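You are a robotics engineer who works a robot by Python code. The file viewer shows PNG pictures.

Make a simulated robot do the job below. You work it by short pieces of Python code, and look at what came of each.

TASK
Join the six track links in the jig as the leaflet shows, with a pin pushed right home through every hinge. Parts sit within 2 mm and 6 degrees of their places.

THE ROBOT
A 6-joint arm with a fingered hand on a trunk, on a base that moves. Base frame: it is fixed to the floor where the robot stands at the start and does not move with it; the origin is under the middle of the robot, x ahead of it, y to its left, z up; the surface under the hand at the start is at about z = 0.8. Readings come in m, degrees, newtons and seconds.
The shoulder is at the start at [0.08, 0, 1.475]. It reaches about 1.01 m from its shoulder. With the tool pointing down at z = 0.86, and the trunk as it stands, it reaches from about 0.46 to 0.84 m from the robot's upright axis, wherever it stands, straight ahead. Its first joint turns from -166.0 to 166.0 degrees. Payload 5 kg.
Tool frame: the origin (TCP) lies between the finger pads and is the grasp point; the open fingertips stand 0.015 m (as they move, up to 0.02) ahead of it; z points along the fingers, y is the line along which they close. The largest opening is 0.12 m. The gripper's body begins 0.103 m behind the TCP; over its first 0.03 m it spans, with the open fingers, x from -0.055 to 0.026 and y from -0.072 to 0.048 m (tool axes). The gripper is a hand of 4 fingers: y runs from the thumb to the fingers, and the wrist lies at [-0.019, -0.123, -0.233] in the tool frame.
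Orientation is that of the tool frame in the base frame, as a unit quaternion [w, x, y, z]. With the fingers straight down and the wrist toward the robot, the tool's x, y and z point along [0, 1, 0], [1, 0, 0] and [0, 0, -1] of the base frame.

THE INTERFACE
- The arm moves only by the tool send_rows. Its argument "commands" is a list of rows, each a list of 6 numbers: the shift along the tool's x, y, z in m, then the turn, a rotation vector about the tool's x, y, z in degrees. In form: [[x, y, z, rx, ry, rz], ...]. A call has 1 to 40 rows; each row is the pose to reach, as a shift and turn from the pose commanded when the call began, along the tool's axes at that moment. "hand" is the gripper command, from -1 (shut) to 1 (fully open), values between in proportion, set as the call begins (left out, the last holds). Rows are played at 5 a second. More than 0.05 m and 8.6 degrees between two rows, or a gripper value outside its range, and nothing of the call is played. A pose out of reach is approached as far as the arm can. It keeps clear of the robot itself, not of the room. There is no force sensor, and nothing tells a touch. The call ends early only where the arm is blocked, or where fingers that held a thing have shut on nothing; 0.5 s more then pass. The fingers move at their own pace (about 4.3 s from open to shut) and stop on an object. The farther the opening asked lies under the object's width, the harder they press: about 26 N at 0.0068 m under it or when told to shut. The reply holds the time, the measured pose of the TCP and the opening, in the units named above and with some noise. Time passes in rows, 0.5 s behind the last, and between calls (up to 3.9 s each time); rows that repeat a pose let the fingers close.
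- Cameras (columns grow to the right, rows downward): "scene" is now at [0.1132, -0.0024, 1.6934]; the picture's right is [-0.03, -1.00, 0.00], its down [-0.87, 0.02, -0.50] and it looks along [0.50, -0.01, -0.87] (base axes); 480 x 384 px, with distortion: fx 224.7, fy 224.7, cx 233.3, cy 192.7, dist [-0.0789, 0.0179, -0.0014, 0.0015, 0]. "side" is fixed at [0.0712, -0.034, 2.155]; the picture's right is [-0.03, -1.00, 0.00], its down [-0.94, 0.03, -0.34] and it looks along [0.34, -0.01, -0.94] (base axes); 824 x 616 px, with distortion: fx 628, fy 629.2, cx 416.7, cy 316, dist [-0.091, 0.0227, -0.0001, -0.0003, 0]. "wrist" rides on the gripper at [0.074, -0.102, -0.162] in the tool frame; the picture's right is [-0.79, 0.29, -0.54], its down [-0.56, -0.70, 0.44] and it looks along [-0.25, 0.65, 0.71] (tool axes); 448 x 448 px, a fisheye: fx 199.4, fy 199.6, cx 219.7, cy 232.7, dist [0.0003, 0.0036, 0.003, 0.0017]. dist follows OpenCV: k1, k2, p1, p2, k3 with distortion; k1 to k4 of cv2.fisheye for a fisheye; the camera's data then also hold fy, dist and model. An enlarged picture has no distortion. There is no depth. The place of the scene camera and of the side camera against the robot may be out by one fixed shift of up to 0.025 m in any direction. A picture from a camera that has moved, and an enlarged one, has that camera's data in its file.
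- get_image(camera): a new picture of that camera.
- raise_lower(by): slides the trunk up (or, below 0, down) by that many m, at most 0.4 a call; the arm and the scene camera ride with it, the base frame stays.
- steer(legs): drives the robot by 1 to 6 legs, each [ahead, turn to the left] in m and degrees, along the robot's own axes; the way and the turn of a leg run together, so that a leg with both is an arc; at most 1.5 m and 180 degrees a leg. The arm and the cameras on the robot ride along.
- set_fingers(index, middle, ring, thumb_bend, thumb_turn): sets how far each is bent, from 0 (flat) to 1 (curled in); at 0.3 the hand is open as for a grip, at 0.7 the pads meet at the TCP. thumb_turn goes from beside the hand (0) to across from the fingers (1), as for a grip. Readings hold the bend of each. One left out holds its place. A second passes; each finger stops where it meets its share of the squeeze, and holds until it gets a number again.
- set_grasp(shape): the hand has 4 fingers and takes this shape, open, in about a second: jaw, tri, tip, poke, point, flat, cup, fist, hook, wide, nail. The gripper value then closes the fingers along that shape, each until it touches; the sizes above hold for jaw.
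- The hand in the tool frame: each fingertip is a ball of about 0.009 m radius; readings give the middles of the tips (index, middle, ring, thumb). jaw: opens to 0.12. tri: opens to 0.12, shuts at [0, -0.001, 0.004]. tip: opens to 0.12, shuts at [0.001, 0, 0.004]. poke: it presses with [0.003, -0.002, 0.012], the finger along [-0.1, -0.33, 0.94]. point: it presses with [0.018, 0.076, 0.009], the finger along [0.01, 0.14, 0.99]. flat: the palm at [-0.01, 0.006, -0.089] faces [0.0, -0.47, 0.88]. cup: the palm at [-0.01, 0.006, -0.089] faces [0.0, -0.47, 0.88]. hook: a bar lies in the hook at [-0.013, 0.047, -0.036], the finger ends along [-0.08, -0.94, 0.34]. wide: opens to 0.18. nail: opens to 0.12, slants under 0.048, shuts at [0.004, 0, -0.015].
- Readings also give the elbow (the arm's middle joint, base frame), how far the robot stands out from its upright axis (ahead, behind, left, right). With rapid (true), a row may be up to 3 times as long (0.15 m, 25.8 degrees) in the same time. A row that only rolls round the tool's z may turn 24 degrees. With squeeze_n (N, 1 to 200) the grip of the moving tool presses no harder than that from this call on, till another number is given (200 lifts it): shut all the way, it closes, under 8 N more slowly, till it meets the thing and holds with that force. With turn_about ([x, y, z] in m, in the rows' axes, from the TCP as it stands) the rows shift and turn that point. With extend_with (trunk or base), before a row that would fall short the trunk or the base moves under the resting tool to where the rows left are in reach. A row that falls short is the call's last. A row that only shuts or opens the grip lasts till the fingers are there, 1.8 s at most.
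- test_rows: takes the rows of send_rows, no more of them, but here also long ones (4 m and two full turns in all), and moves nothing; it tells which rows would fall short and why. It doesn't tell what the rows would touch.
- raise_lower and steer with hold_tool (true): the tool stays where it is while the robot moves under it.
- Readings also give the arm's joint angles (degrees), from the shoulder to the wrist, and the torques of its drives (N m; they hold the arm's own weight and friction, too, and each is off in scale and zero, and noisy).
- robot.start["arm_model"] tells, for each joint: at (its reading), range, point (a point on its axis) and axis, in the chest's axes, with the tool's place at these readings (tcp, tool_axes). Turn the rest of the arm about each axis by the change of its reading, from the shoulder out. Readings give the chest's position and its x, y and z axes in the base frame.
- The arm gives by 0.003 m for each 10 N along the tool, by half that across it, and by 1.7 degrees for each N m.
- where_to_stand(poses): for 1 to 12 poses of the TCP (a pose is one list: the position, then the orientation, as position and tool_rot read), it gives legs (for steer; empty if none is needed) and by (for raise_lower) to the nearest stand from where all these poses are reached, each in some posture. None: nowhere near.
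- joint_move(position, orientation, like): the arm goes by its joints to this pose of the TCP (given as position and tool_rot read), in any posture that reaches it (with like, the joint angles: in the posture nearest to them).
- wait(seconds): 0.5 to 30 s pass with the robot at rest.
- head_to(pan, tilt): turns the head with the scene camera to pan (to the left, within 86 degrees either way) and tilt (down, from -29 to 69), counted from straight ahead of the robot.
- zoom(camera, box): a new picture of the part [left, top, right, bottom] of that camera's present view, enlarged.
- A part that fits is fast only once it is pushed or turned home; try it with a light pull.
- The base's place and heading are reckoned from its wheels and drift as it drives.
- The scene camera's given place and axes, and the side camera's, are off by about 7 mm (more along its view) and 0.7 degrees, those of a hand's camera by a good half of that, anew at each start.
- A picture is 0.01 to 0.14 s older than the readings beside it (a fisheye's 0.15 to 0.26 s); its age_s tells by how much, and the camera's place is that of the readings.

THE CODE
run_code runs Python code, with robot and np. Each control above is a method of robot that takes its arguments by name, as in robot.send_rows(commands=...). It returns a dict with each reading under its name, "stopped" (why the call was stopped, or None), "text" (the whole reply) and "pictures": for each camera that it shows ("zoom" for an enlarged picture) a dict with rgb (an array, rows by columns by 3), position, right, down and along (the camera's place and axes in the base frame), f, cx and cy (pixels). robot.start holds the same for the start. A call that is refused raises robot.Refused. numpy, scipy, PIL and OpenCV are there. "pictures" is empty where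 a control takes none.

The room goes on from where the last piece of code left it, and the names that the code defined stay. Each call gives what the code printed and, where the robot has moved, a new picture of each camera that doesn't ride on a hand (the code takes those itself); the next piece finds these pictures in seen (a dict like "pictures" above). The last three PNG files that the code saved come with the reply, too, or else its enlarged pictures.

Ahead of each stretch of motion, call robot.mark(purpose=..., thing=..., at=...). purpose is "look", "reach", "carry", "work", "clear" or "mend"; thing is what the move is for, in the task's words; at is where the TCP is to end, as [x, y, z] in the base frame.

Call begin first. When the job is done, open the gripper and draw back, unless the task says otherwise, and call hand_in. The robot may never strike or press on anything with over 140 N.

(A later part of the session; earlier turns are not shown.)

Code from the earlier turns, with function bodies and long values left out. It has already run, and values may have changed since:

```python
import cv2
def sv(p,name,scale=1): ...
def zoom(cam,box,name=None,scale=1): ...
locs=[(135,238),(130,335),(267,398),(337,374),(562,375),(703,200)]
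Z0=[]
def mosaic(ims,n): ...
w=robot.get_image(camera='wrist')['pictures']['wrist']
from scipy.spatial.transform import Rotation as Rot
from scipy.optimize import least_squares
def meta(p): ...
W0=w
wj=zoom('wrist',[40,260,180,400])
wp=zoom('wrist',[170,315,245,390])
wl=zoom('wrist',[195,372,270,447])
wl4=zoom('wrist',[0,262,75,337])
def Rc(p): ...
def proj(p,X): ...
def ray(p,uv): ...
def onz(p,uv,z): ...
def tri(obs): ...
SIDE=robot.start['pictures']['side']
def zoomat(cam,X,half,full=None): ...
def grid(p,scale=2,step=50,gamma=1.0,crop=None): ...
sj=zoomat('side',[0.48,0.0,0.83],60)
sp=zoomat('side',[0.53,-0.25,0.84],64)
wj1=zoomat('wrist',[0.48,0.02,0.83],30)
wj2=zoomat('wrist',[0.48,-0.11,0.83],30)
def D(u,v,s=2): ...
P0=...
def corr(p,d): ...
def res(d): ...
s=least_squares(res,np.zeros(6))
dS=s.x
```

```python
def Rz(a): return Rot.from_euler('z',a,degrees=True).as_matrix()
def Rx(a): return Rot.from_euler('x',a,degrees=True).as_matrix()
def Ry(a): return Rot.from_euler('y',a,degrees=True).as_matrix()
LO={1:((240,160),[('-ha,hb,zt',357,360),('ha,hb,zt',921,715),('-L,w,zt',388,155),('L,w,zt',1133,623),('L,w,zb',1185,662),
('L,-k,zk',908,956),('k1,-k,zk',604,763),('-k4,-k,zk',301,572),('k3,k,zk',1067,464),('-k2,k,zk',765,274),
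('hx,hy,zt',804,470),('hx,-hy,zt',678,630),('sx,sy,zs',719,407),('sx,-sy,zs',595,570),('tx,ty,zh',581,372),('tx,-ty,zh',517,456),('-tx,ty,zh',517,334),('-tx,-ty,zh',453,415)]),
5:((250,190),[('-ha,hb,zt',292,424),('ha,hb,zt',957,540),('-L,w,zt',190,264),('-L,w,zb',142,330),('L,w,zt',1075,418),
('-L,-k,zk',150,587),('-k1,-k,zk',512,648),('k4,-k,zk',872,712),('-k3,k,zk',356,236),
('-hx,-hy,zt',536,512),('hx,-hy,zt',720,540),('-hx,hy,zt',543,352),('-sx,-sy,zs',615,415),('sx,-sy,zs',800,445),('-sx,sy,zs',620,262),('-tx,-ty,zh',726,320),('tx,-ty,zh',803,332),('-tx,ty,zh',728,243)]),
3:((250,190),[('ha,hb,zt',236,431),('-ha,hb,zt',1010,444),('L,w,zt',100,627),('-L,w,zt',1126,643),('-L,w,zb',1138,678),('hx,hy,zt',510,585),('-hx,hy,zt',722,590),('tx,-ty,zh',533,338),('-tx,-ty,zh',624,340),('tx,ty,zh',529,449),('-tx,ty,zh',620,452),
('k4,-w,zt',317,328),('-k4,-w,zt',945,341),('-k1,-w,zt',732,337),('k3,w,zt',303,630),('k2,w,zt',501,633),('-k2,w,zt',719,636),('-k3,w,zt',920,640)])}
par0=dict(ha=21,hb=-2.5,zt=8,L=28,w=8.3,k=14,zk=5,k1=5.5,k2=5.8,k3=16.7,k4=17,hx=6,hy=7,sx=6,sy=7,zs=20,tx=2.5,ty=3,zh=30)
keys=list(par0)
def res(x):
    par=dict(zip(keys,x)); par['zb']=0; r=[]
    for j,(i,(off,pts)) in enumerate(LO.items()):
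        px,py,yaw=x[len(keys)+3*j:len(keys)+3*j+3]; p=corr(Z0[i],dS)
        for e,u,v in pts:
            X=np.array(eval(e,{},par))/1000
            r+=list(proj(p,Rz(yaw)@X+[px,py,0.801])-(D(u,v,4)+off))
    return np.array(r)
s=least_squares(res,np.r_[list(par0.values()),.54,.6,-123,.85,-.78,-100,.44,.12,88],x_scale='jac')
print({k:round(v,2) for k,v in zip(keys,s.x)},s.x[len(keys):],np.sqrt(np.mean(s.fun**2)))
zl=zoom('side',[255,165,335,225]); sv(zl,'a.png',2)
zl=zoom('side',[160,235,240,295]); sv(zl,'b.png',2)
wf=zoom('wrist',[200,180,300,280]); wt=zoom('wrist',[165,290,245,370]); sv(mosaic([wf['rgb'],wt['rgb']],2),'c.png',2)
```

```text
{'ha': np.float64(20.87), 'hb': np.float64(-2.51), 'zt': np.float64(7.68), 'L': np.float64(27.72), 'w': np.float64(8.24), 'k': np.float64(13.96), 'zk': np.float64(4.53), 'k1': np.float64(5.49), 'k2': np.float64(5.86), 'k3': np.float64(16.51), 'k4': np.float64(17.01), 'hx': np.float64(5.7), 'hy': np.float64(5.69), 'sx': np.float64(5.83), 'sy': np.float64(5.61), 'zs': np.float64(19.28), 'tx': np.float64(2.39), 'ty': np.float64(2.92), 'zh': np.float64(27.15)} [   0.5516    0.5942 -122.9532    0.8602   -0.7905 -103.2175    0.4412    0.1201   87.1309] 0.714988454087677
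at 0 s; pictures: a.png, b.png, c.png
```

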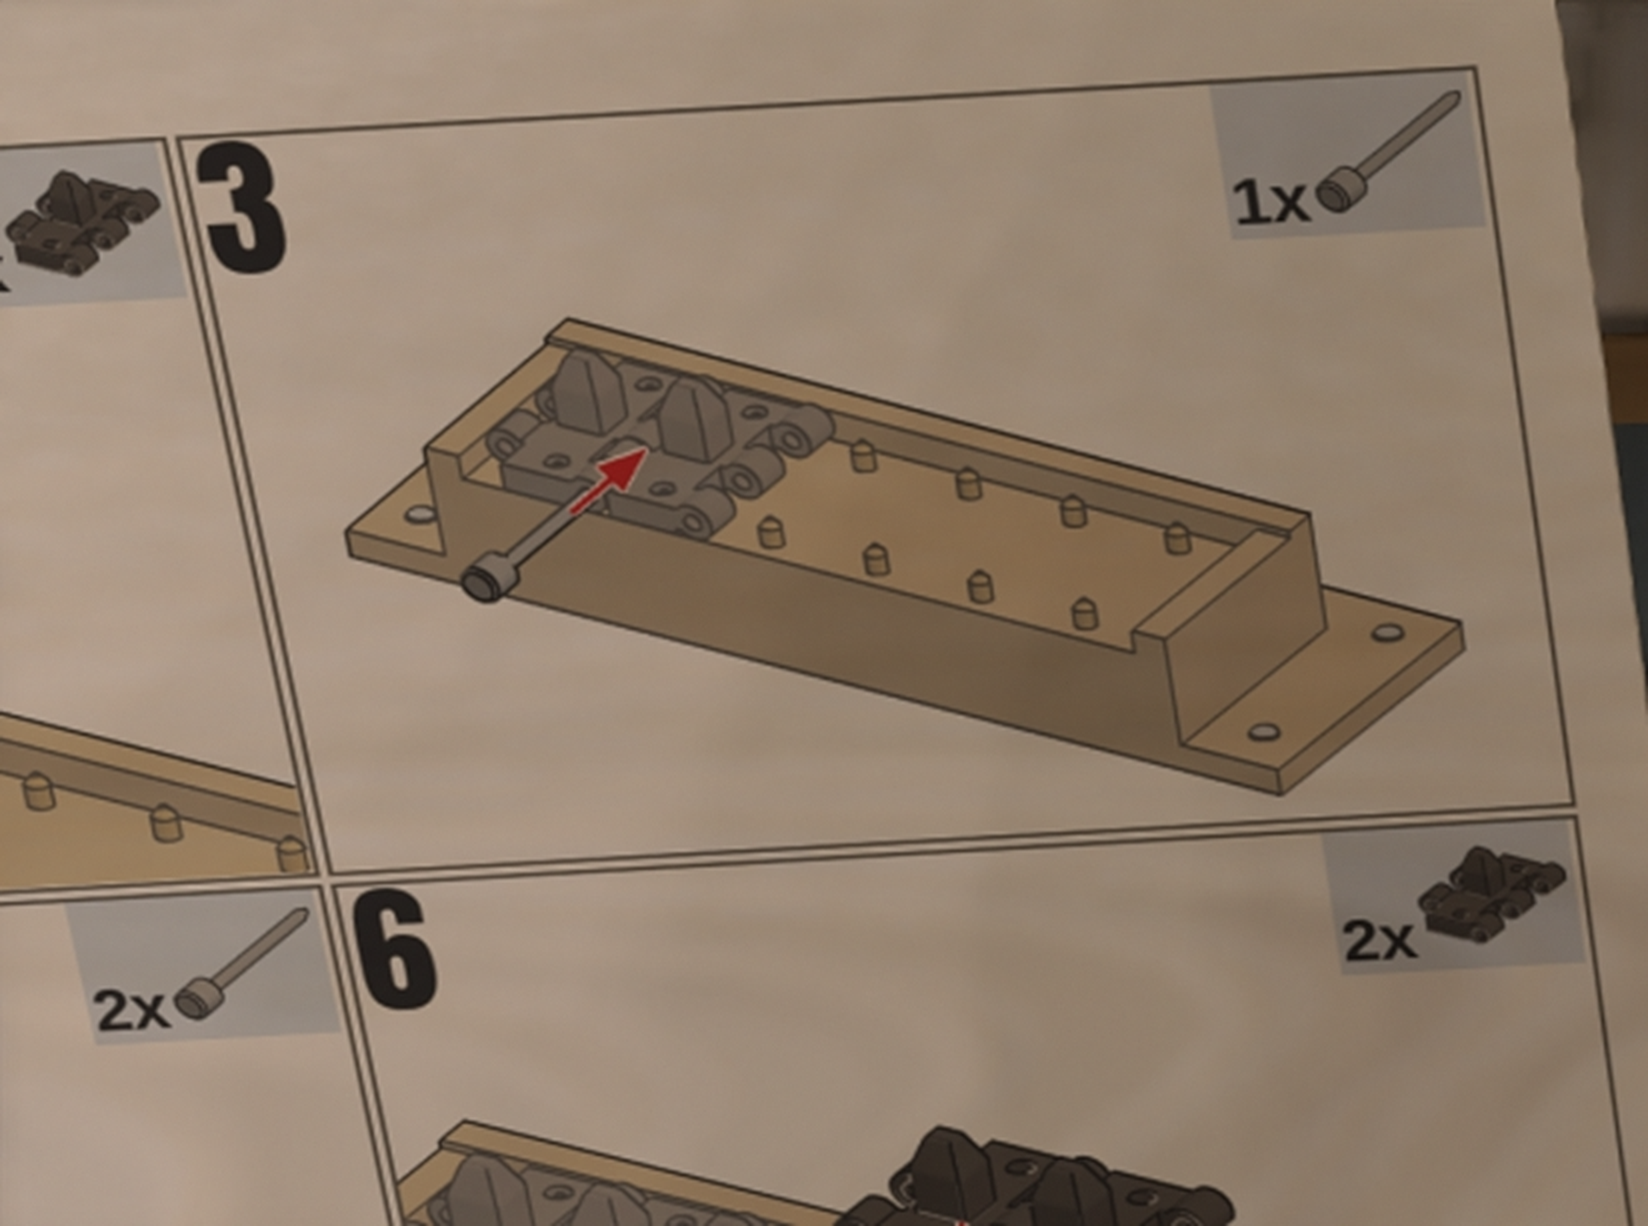

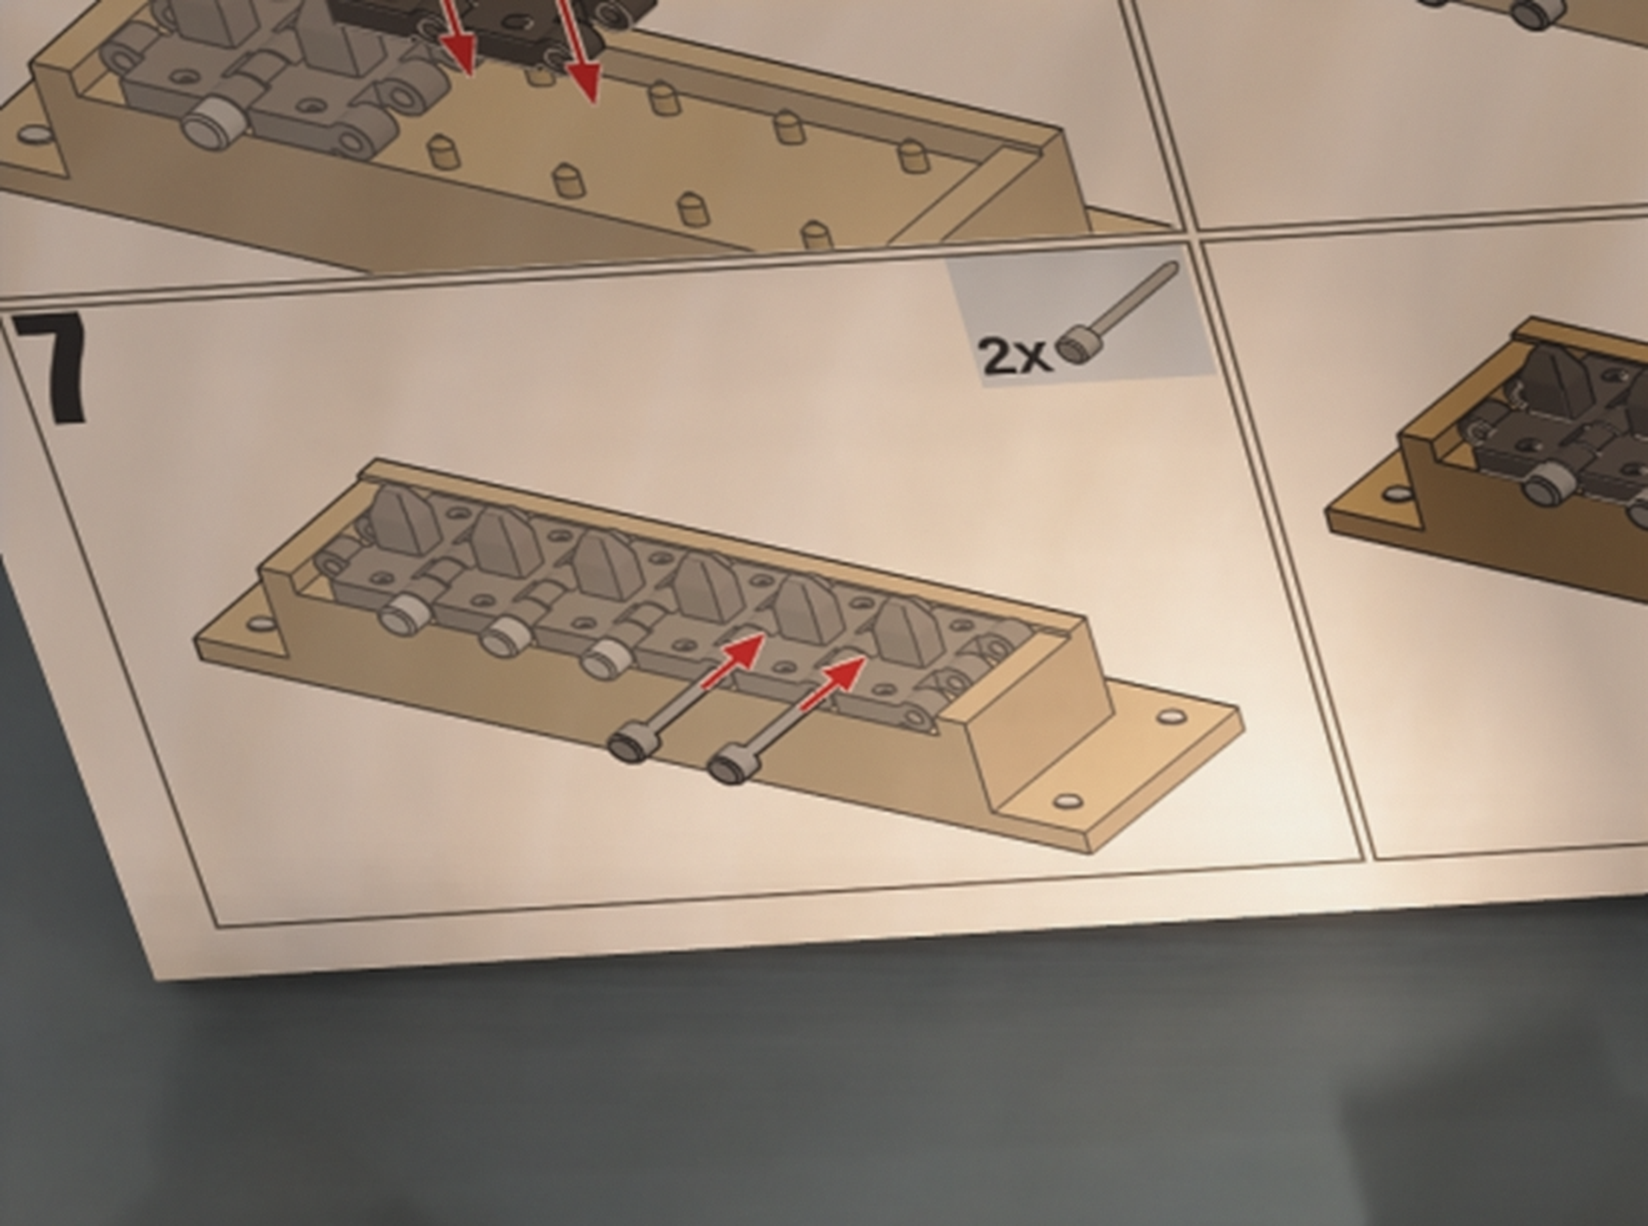

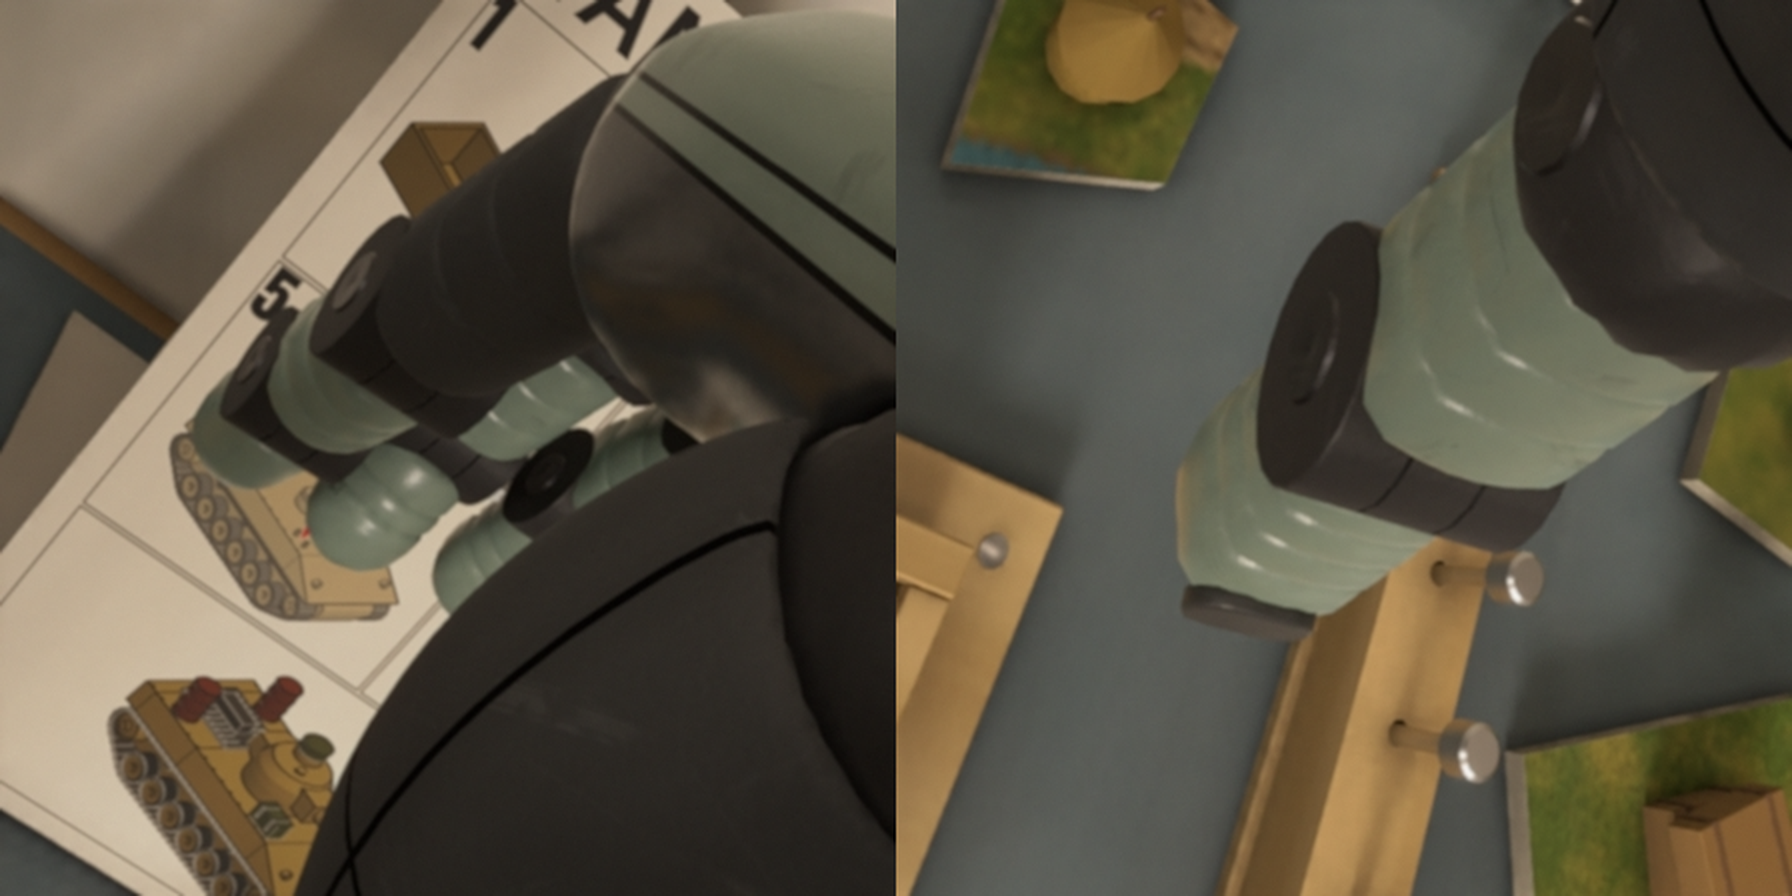

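```python
AM=robot.start['arm_model']; Q0=np.array(AM['at']); QR=np.array(AM['range']); JI=[0,1,3,4,5,6]
def T(R=np.eye(3),p=(0,0,0)):
    M=np.eye(4); M[:3,:3]=R; M[:3,3]=p; return M
def ap(M,X): return np.asarray(X,float)@M[:3,:3].T+M[:3,3]
inv=np.linalg.inv
def q2R(q): return Rot.from_quat([q[1],q[2],q[3],q[0]]).as_matrix()
def R2q(R):
    q=Rot.from_matrix(R).as_quat(); return [float(q[3]),float(q[0]),float(q[1]),float(q[2])]
def rv(R): return Rot.from_matrix(R).as_rotvec()
def rod(w):
    t=np.linalg.norm(w)
    if t<1e-12: return np.eye(3)
    k=np.asarray(w)/t; K=np.array([[0,-k[2],k[1]],[k[2],0,-k[0]],[-k[1],k[0],0]]); return np.eye(3)+np.sin(t)*K+(1-np.cos(t))*K@K
AP=np.array(AM['point']); AX=np.array(AM['axis']); TT0=T(Rot.from_matrix(np.array(AM['tool_axes']).T).as_matrix(),AM['tcp'])
def fk(q,pts=False):
    M=np.eye(4); P=[]
    for i in range(7):
        P.append(ap(M,AP[i]))
        if i==2: continue
        R=rod(AX[i]/np.linalg.norm(AX[i])*np.radians(q[i]-Q0[i])); M=M@T(R,AP[i]-R@AP[i])
    return (M@TT0,np.array(P)) if pts else M@TT0
def chest(x,y,h,z): return T(Rz(h),[x,y,z])
def ik(Tw,C,q0=Q0):
    Tt=inv(C)@Tw
    def f(x):
        q=np.zeros(7); q[JI]=x; M=fk(q); return np.r_[M[:3,3]-Tt[:3,3],0.3*rv(M[:3,:3]@Tt[:3,:3].T)]
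    s=least_squares(f,np.clip(np.array(q0)[JI],QR[JI,0]+.1,QR[JI,1]-.1),bounds=(QR[JI,0],QR[JI,1]),max_nfev=60)
    q=np.zeros(7); q[JI]=s.x; return q,np.linalg.norm(s.fun)
RD=np.array([[0,1,0],[1,0,0],[0,0,-1.]]).T
def down(psi,tilt=0): return Rz(psi)@RD@Ry(tilt)   # tilt>0: fingers swing toward tool +x
print('upper',np.linalg.norm(AP[3]-AP[1]),'fore',np.linalg.norm(AP[5]-AP[3]),'wrist in tool',ap(inv(TT0),AP[5]))
Sc=corr(SIDE,dS)
for nm,a,b in [('leafL top right',(330,153),D(329,199)),('leafL bot right',(343,272),D(194,434)),('leafR top left',(446,136),D(528,325)),('leafR bot left',(443,255),D(367,523))]:
    print(nm,tri([(Sc,np.array(a,float)),(W0,b)]))
for nm,uv,z in [('leafL top left',(129,167),1.0),('leafL bot left',(166,283),.8),('leafR top right',(644,133),1.0),('leafR bot right',(618,251),.8),('wall R floor',(667,440),0),('wall R floor',(690,610),0),('leg R',(655,432),0),('leg L',(187,458),0),
 ('tab',(48,432),.8),('tab',(801,390),.8),('tab',(742,165),.8),('tab',(80,196),.8),('head front',(350,484),1.75),('trunk front',(370,470),1.4),('base corner',(497,540),0.25),('base corner',(470,497),0.25)]:
    print(nm,onz(Sc,np.array(uv,float),z))
sv(zoom('side',[50,150,250,400]),'a.png',1.5); sv(zoom('side',[600,120,824,400]),'b.png',1.5); sv(zoom('side',[220,400,520,616]),'c.png',1.2)
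```

```text
upper 0.40897103809438634 fore 0.3420511803809483 wrist in tool [-0.0194 -0.1229 -0.2329]
leafL top right (array([0.8399, 0.1106, 1.0601]), array([0.0013, 0.0013]))
leafL bot right (array([0.6874, 0.1062, 0.807 ]), array([0.0004, 0.0004]))
leafR top left (array([ 0.8745, -0.129 ,  1.062 ]), array([0.0011, 0.0011]))
leafR bot left (array([ 0.7299, -0.1301,  0.7934]), array([0., 0.]))
leafL top left [0.8652 0.5547 1.    ]
leafL bot left [0.676  0.5241 0.8   ]
leafR top right [ 0.9208 -0.5803  1.    ]
leafR bot right [ 0.7261 -0.5527  0.8   ]
wall R floor [ 0.3812 -0.9345  0.    ]
wall R floor [-0.169  -0.9276  0.    ]
leg R [ 0.4108 -0.8959  0.    ]
leg L [0.3776 0.7168 0.    ]
tab [0.3307 0.7556 0.8   ]
tab [ 0.3682 -0.9326  0.8   ]
tab [ 0.9659 -0.9239  0.8   ]
tab [0.9215 0.7717 0.8   ]
head front [0.1216 0.0076 1.75  ]
trunk front [0.1681 0.015  1.4   ]
base corner [ 0.0815 -0.2828  0.25  ]
base corner [ 0.2057 -0.212   0.25  ]
at 0 s; pictures: a.png, b.png, c.png
```

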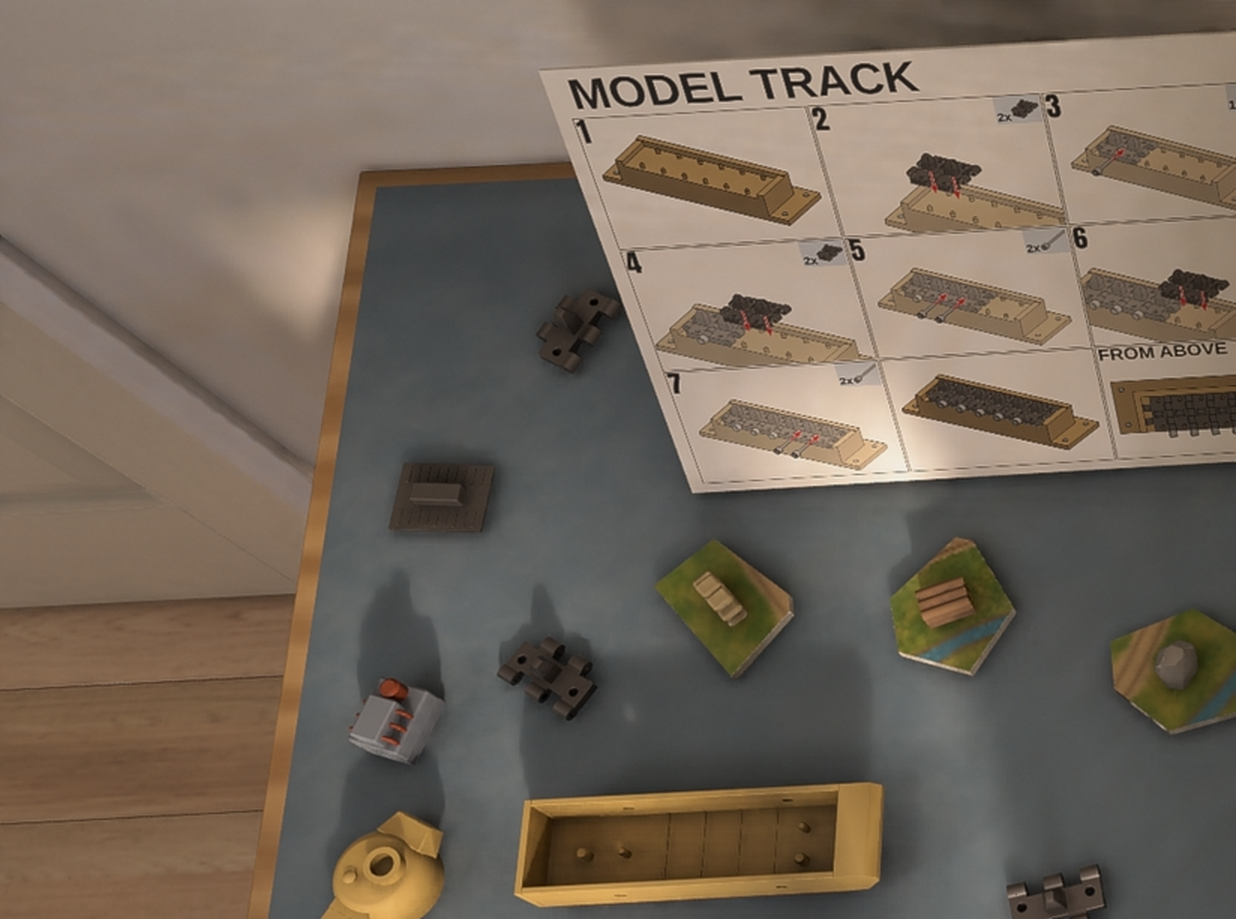

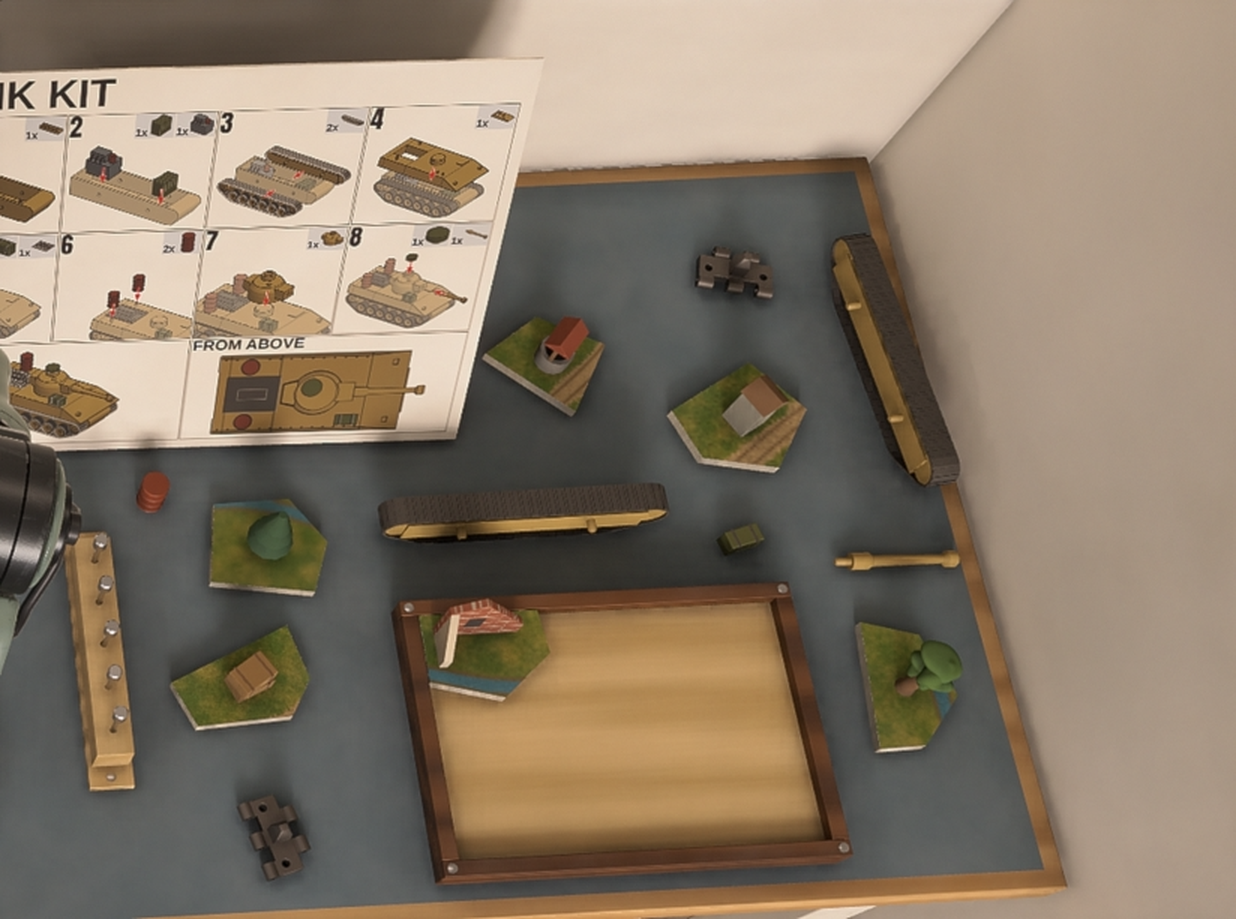

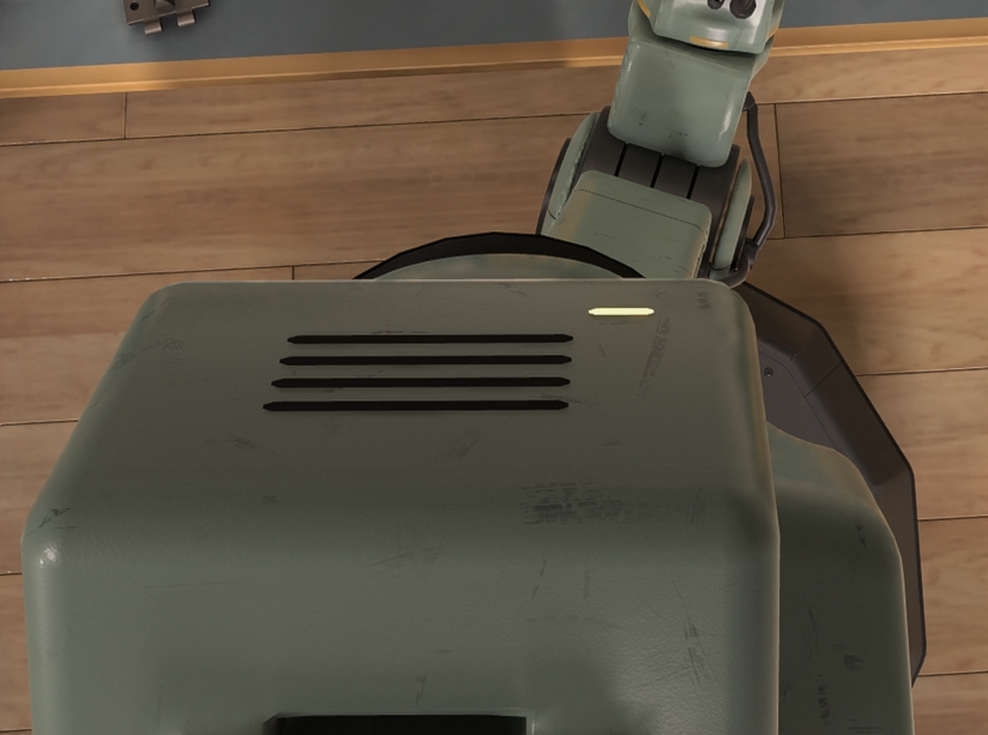

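```python
holes={0:((377,373),(478,236)),2:((507,882-613),(315,928-613)),4:((371,231),(445,409))}
LK={2:(0.5516,0.5942,-122.95),6:(0.8602,-0.7905,-103.2),4:(0.4412,0.1201,87.13)}
for i,(a,b) in holes.items():
    p=corr(Z0[i],dS); A=onz(p,a,0.809); B=onz(p,b,0.809); yaw=np.degrees(np.arctan2(*(B-A)[1::-1])); c=(A+B)/2+Rz(yaw)@[0,0.0025,0]
    LK[i+1]=(round(c[0],4),round(c[1],4),round(yaw,2))
print(LK)
JY=1.2
def ikbest(Tw,C):
    out=[]
    w=ap(inv(C)@Tw,[-0.0194,-0.1229,-0.2329]); q1=-np.degrees(np.arctan2(w[1],w[0]-.08))
    for q7 in (-120,0,120):
        q,e=ik(Tw,C,[q1,25,0,70,0,-60,q7]); out.append((round(e,4),q))
        if e<1e-4: break
    return min(out,key=lambda t:t[0])
poses={'L4':T(down(87),[.441,.12,.823]),'L3':T(down(LK[3][2]),[*LK[3][:2],.823]),'L5':T(down(LK[5][2]),[*LK[5][:2],.823]),
'place1':T(down(JY),[.481,.012,.858]),'place6':T(down(JY),[.484,-.128,.858]),'place1up':T(down(JY),[.481,.012,.93]),
'ins1a':T(down(-90+JY,40),[.38,-.004,.84]),'ins5a':T(down(-90+JY,40),[.38,-.116,.84]),'ins1b':T(down(-90+JY,40),[.445,-.002,.84]),
'pin1 90':T(down(90,-40),[.494,-.267,.865]),'pin5 90':T(down(90,-40),[.62,-.264,.865]),'pin1 45':T(down(45,-40),[.494,-.267,.865]),'pin5 45':T(down(45,-40),[.62,-.264,.865])}
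for b in [(0,0,0,1.475),(-.12,0,0,1.475),(-.2,0,0,1.475),(-.2,0,0,1.40)]:
    C=chest(*b); print(b)
    for k,Tw in poses.items():
        e,q=ikbest(Tw,C); print('  ',k,e,q.round(0),ap(C,fk(q,True)[1][3]).round(2))
TC=T(RD,[0.585,-0.1115,1.0692])
def row(T0,T1):
    M=inv(T0)@T1; return [float(v) for v in np.r_[M[:3,3],np.degrees(rv(M[:3,:3]))]]
for dx in (0,0.1,0.2):
    for k in ('ins1a','ins5a'):
        Tw=T(p=[dx,0,0])@poses[k]
        r=robot.test_rows(commands=[row(TC,Tw)]); print(dx,k,r['text'])
```

```text
{2: (0.5516, 0.5942, -122.95), 6: (0.8602, -0.7905, -103.2), 4: (0.4412, 0.1201, 87.13), 1: (np.float64(0.795), np.float64(0.6089), np.float64(-28.66)), 3: (np.float64(0.3935), np.float64(0.2707), np.float64(102.08)), 5: (np.float64(0.4207), np.float64(-0.3797), np.float64(-163.99))}
(0, 0, 0, 1.475)
   L4 0.0 [  1.  -1.   0.  95.  37. -92. -85.] [ 0.11 -0.    1.07]
   L3 0.0 [-23.   1.   0.  93.  36. -87. -78.] [0.12 0.02 1.07]
   L5 0.0 [  36.   28.    0.   55.  -29. -106.  126.] [ 0.26 -0.13  1.13]
   place1 0.0 [  2. -14.   0. 114.   2. -63.  -4.] [0.02 0.   1.07]
   place6 0.0 [ 28.  -9.   0. 109.  18. -68. -31.] [0.06 0.01 1.07]
   place1up 0.0 [  2. -12.   0. 125.   2. -75.  -3.] [0.03 0.   1.07]
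   ins1a 0.0 [-41. -28.   0. 109. -53. -84. 151.] [-0.04 -0.1   1.1 ]
   ins5a 0.0 [ -1. -33.   0. 111. -51. -51. 128.] [-0.11 -0.    1.11]
   ins1b 0.0 [-31. -20.   0. 104. -53. -78. 142.] [-0.01 -0.05  1.08]
   pin1 90 0.0 [  54.   14.    0.   76.   52. -101. -152.] [ 0.16 -0.11  1.09]
   pin5 90 0.0 [  44.   28.    0.   55.   52.  -88. -152.] [ 0.24 -0.16  1.14]
   pin1 45 0.0 [  48.   -5.    0.   99.   44.  -65. -116.] [ 0.08 -0.    1.07]
   pin5 45 0.0 [  36.    9.    0.   84.   38.  -55. -106.] [ 0.16 -0.06  1.08]
(-0.12, 0, 0, 1.475)
   L4 0.0 [  0.  17.   0.  73.  37. -88. -88.] [ 0.11 -0.    1.1 ]
   L3 0.0 [-18.  18.   0.  71.  37. -86. -86.] [0.12 0.05 1.1 ]
   L5 0.0238 [ 30.  52.   0.  12. -25. -88. 140.] [ 0.26 -0.17  1.25]
   place1 0.0 [  1.   3.   0.  97.   2. -63.  -3.] [ 0.02 -0.    1.07]
   place6 0.0 [ 20.   7.   0.  92.  14. -65. -24.] [ 0.04 -0.03  1.08]
   place1up 0.0 [  1.   4.   0. 108.   2. -75.  -3.] [ 0.03 -0.    1.07]
   ins1a 0.0 [-25. -14.   0.  99. -52. -74. 137.] [-0.09 -0.02  1.07]
   ins5a 0.0 [ -1. -17.   0. 102. -47. -55. 121.] [-0.12 -0.    1.07]
   ins1b 0.0 [-20.  -5.   0.  91. -51. -71. 134.] [-0.04  0.    1.07]
   pin1 90 0.0 [  44.   28.    0.   55.   52.  -89. -152.] [ 0.12 -0.16  1.13]
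   pin5 90 0.0196 [  36.   52.    0.   12.   56.  -69. -164.] [ 0.24 -0.2   1.25]
   pin1 45 0.0 [  36.    8.    0.   85.   39.  -55. -107.] [ 0.04 -0.06  1.08]
   pin5 45 0.0 [  28.   25.    0.   60.   38.  -45. -105.] [ 0.14 -0.1   1.12]
(-0.2, 0, 0, 1.475)
   L4 0.0 [  0.  31.   0.  50.  37. -81. -93.] [ 0.12 -0.    1.15]
   L3 0.0 [-15.  32.   0.  48.  38. -80. -93.] [0.12 0.07 1.15]
   L5 0.0699 [ 27.  54.   0.  12. -24. -86. 142.] [ 0.19 -0.16  1.27]
   place1 0.0 [  1.  14.   0.  83.   2. -60.  -3.] [ 0.02 -0.    1.09]
   place6 0.0 [ 17.  18.   0.  77.  13. -60. -21.] [ 0.04 -0.05  1.1 ]
   place1up 0.0 [  1.  15.   0.  93.   2. -71.  -2.] [ 0.02 -0.    1.09]
   ins1a 0.0 [-19.  -3.   0.  90. -51. -70. 133.] [-0.11  0.01  1.07]
   ins5a 0.0 [ -1.  -6.   0.  92. -46. -56. 119.] [-0.12 -0.    1.07]
   ins1b 0.0 [-16.   6.   0.  79. -51. -67. 132.] [-0.04  0.02  1.07]
   pin1 90 0.0 [  39.   45.    0.   24.   54.  -76. -160.] [ 0.12 -0.2   1.21]
   pin5 90 0.0657 [  31.   53.    0.   12.   57.  -61. -160.] [ 0.18 -0.18  1.26]
   pin1 45 0.0 [  31.   18.    0.   71.   37.  -49. -104.] [ 0.02 -0.08  1.1 ]
   pin5 45 0.0 [  25.   43.    0.   29.   47.  -32. -116.] [ 0.16 -0.13  1.2 ]
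(-0.2, 0, 0, 1.4)
   L4 0.0 [  0.  29.   0.  66.  37. -93. -85.] [ 0.11 -0.    1.06]
   L3 0.0 [-15.  30.   0.  65.  37. -92. -85.] [0.11 0.06 1.07]
   L5 0.043 [ 27.  59.   0.  12. -24. -94. 140.] [ 0.21 -0.17  1.22]
   place1 0.0 [  1.  15.   0.  94.   2. -72.  -2.] [ 0.02 -0.    1.02]
   place6 0.0 [ 17.  19.   0.  88.  12. -72. -19.] [ 0.04 -0.05  1.03]
   place1up 0.0 [  1.  18.   0. 102.   1. -83.  -2.] [ 0.05 -0.    1.03]
   ins1a 0.0 [-19.  -4.   0. 103. -48. -78. 123.] [-0.11  0.    0.99]
   ins5a 0.0 [ -1.  -7.   0. 106. -41. -65. 109.] [-0.13 -0.    0.99]
   ins1b 0.0 [-16.   5.   0.  93. -48. -76. 122.] [-0.05  0.02  1.  ]
   pin1 90 0.0 [  39.   38.    0.   51.   52.  -88. -144.] [ 0.1  -0.18  1.1 ]
   pin5 90 0.0364 [  32.   59.    0.   12.   55.  -68. -156.] [ 0.19 -0.19  1.22]
   pin1 45 0.0 [ 31.  18.   0.  84.  32. -60. -96.] [ 0.02 -0.08  1.02]
   pin5 45 0.0 [ 25.  37.   0.  53.  32. -46. -97.] [ 0.13 -0.11  1.1 ]
0 ins1a would fall short: row 1 (row 1: the arm would meet the robot's body; short by 0.188 m and 55.0 degrees; the last pose is in reach with the trunk moved by -0.75 m; with extend_with the robot looks for a place from which the rows are in reach)
fingertips at the last pose, as now bent (base frame): [[0.39, -0.072, 0.843], [0.374, -0.073, 0.828], [0.354, -0.074, 0.817], [0.38, 0.065, 0.839]]
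0 ins5a would fall short: row 1 (row 1: the arm would meet the robot's body; short by 0.17 m and 53.0 degrees; no clear posture reaches the last pose from here; it does with the base -0.2 m ahead and 0.0 to the left; it does with the tool turned by [-16.0, -22.0, -14.0] degrees about the base axes; with extend_with the robot looks for a place from which the rows are in reach)
fingertips at the last pose, as now bent (base frame): [[0.39, -0.184, 0.843], [0.374, -0.185, 0.828], [0.354, -0.186, 0.817], [0.38, -0.047, 0.839]]
0.1 ins1a would fall short: row 1 (row 1: the arm would meet the robot's body; short by 0.101 m and 35.0 degrees; another posture of the arm reaches the last pose; with extend_with the robot looks for a place from which the rows are in reach)
fingertips at the last pose, as now bent (base frame): [[0.49, -0.072, 0.843], [0.474, -0.074, 0.828], [0.454, -0.074, 0.817], [0.48, 0.065, 0.839]]
0.1 ins5a would fall short: row 1 (row 1: the arm would meet the robot's body; short by 0.092 m and 35.0 degrees; the last pose is in reach with the trunk moved by -0.2 m; with extend_with the robot looks for a place from which the rows are in reach)
fingertips at the last pose, as now bent (base frame): [[0.49, -0.184, 0.843], [0.474, -0.186, 0.828], [0.454, -0.186, 0.817], [0.48, -0.047, 0.839]]
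0.2 ins1a every row is in reach
fingertips at the last pose, as now bent (base frame): [[0.59, -0.072, 0.843], [0.574, -0.074, 0.828], [0.554, -0.074, 0.817], [0.58, 0.065, 0.839]]
0.2 ins5a every row is in reach
fingertips at the last pose, as now bent (base frame): [[0.59, -0.184, 0.843], [0.574, -0.186, 0.828], [0.554, -0.186, 0.817], [0.58, -0.047, 0.839]]
at 0 s; pictures: scene, side
```

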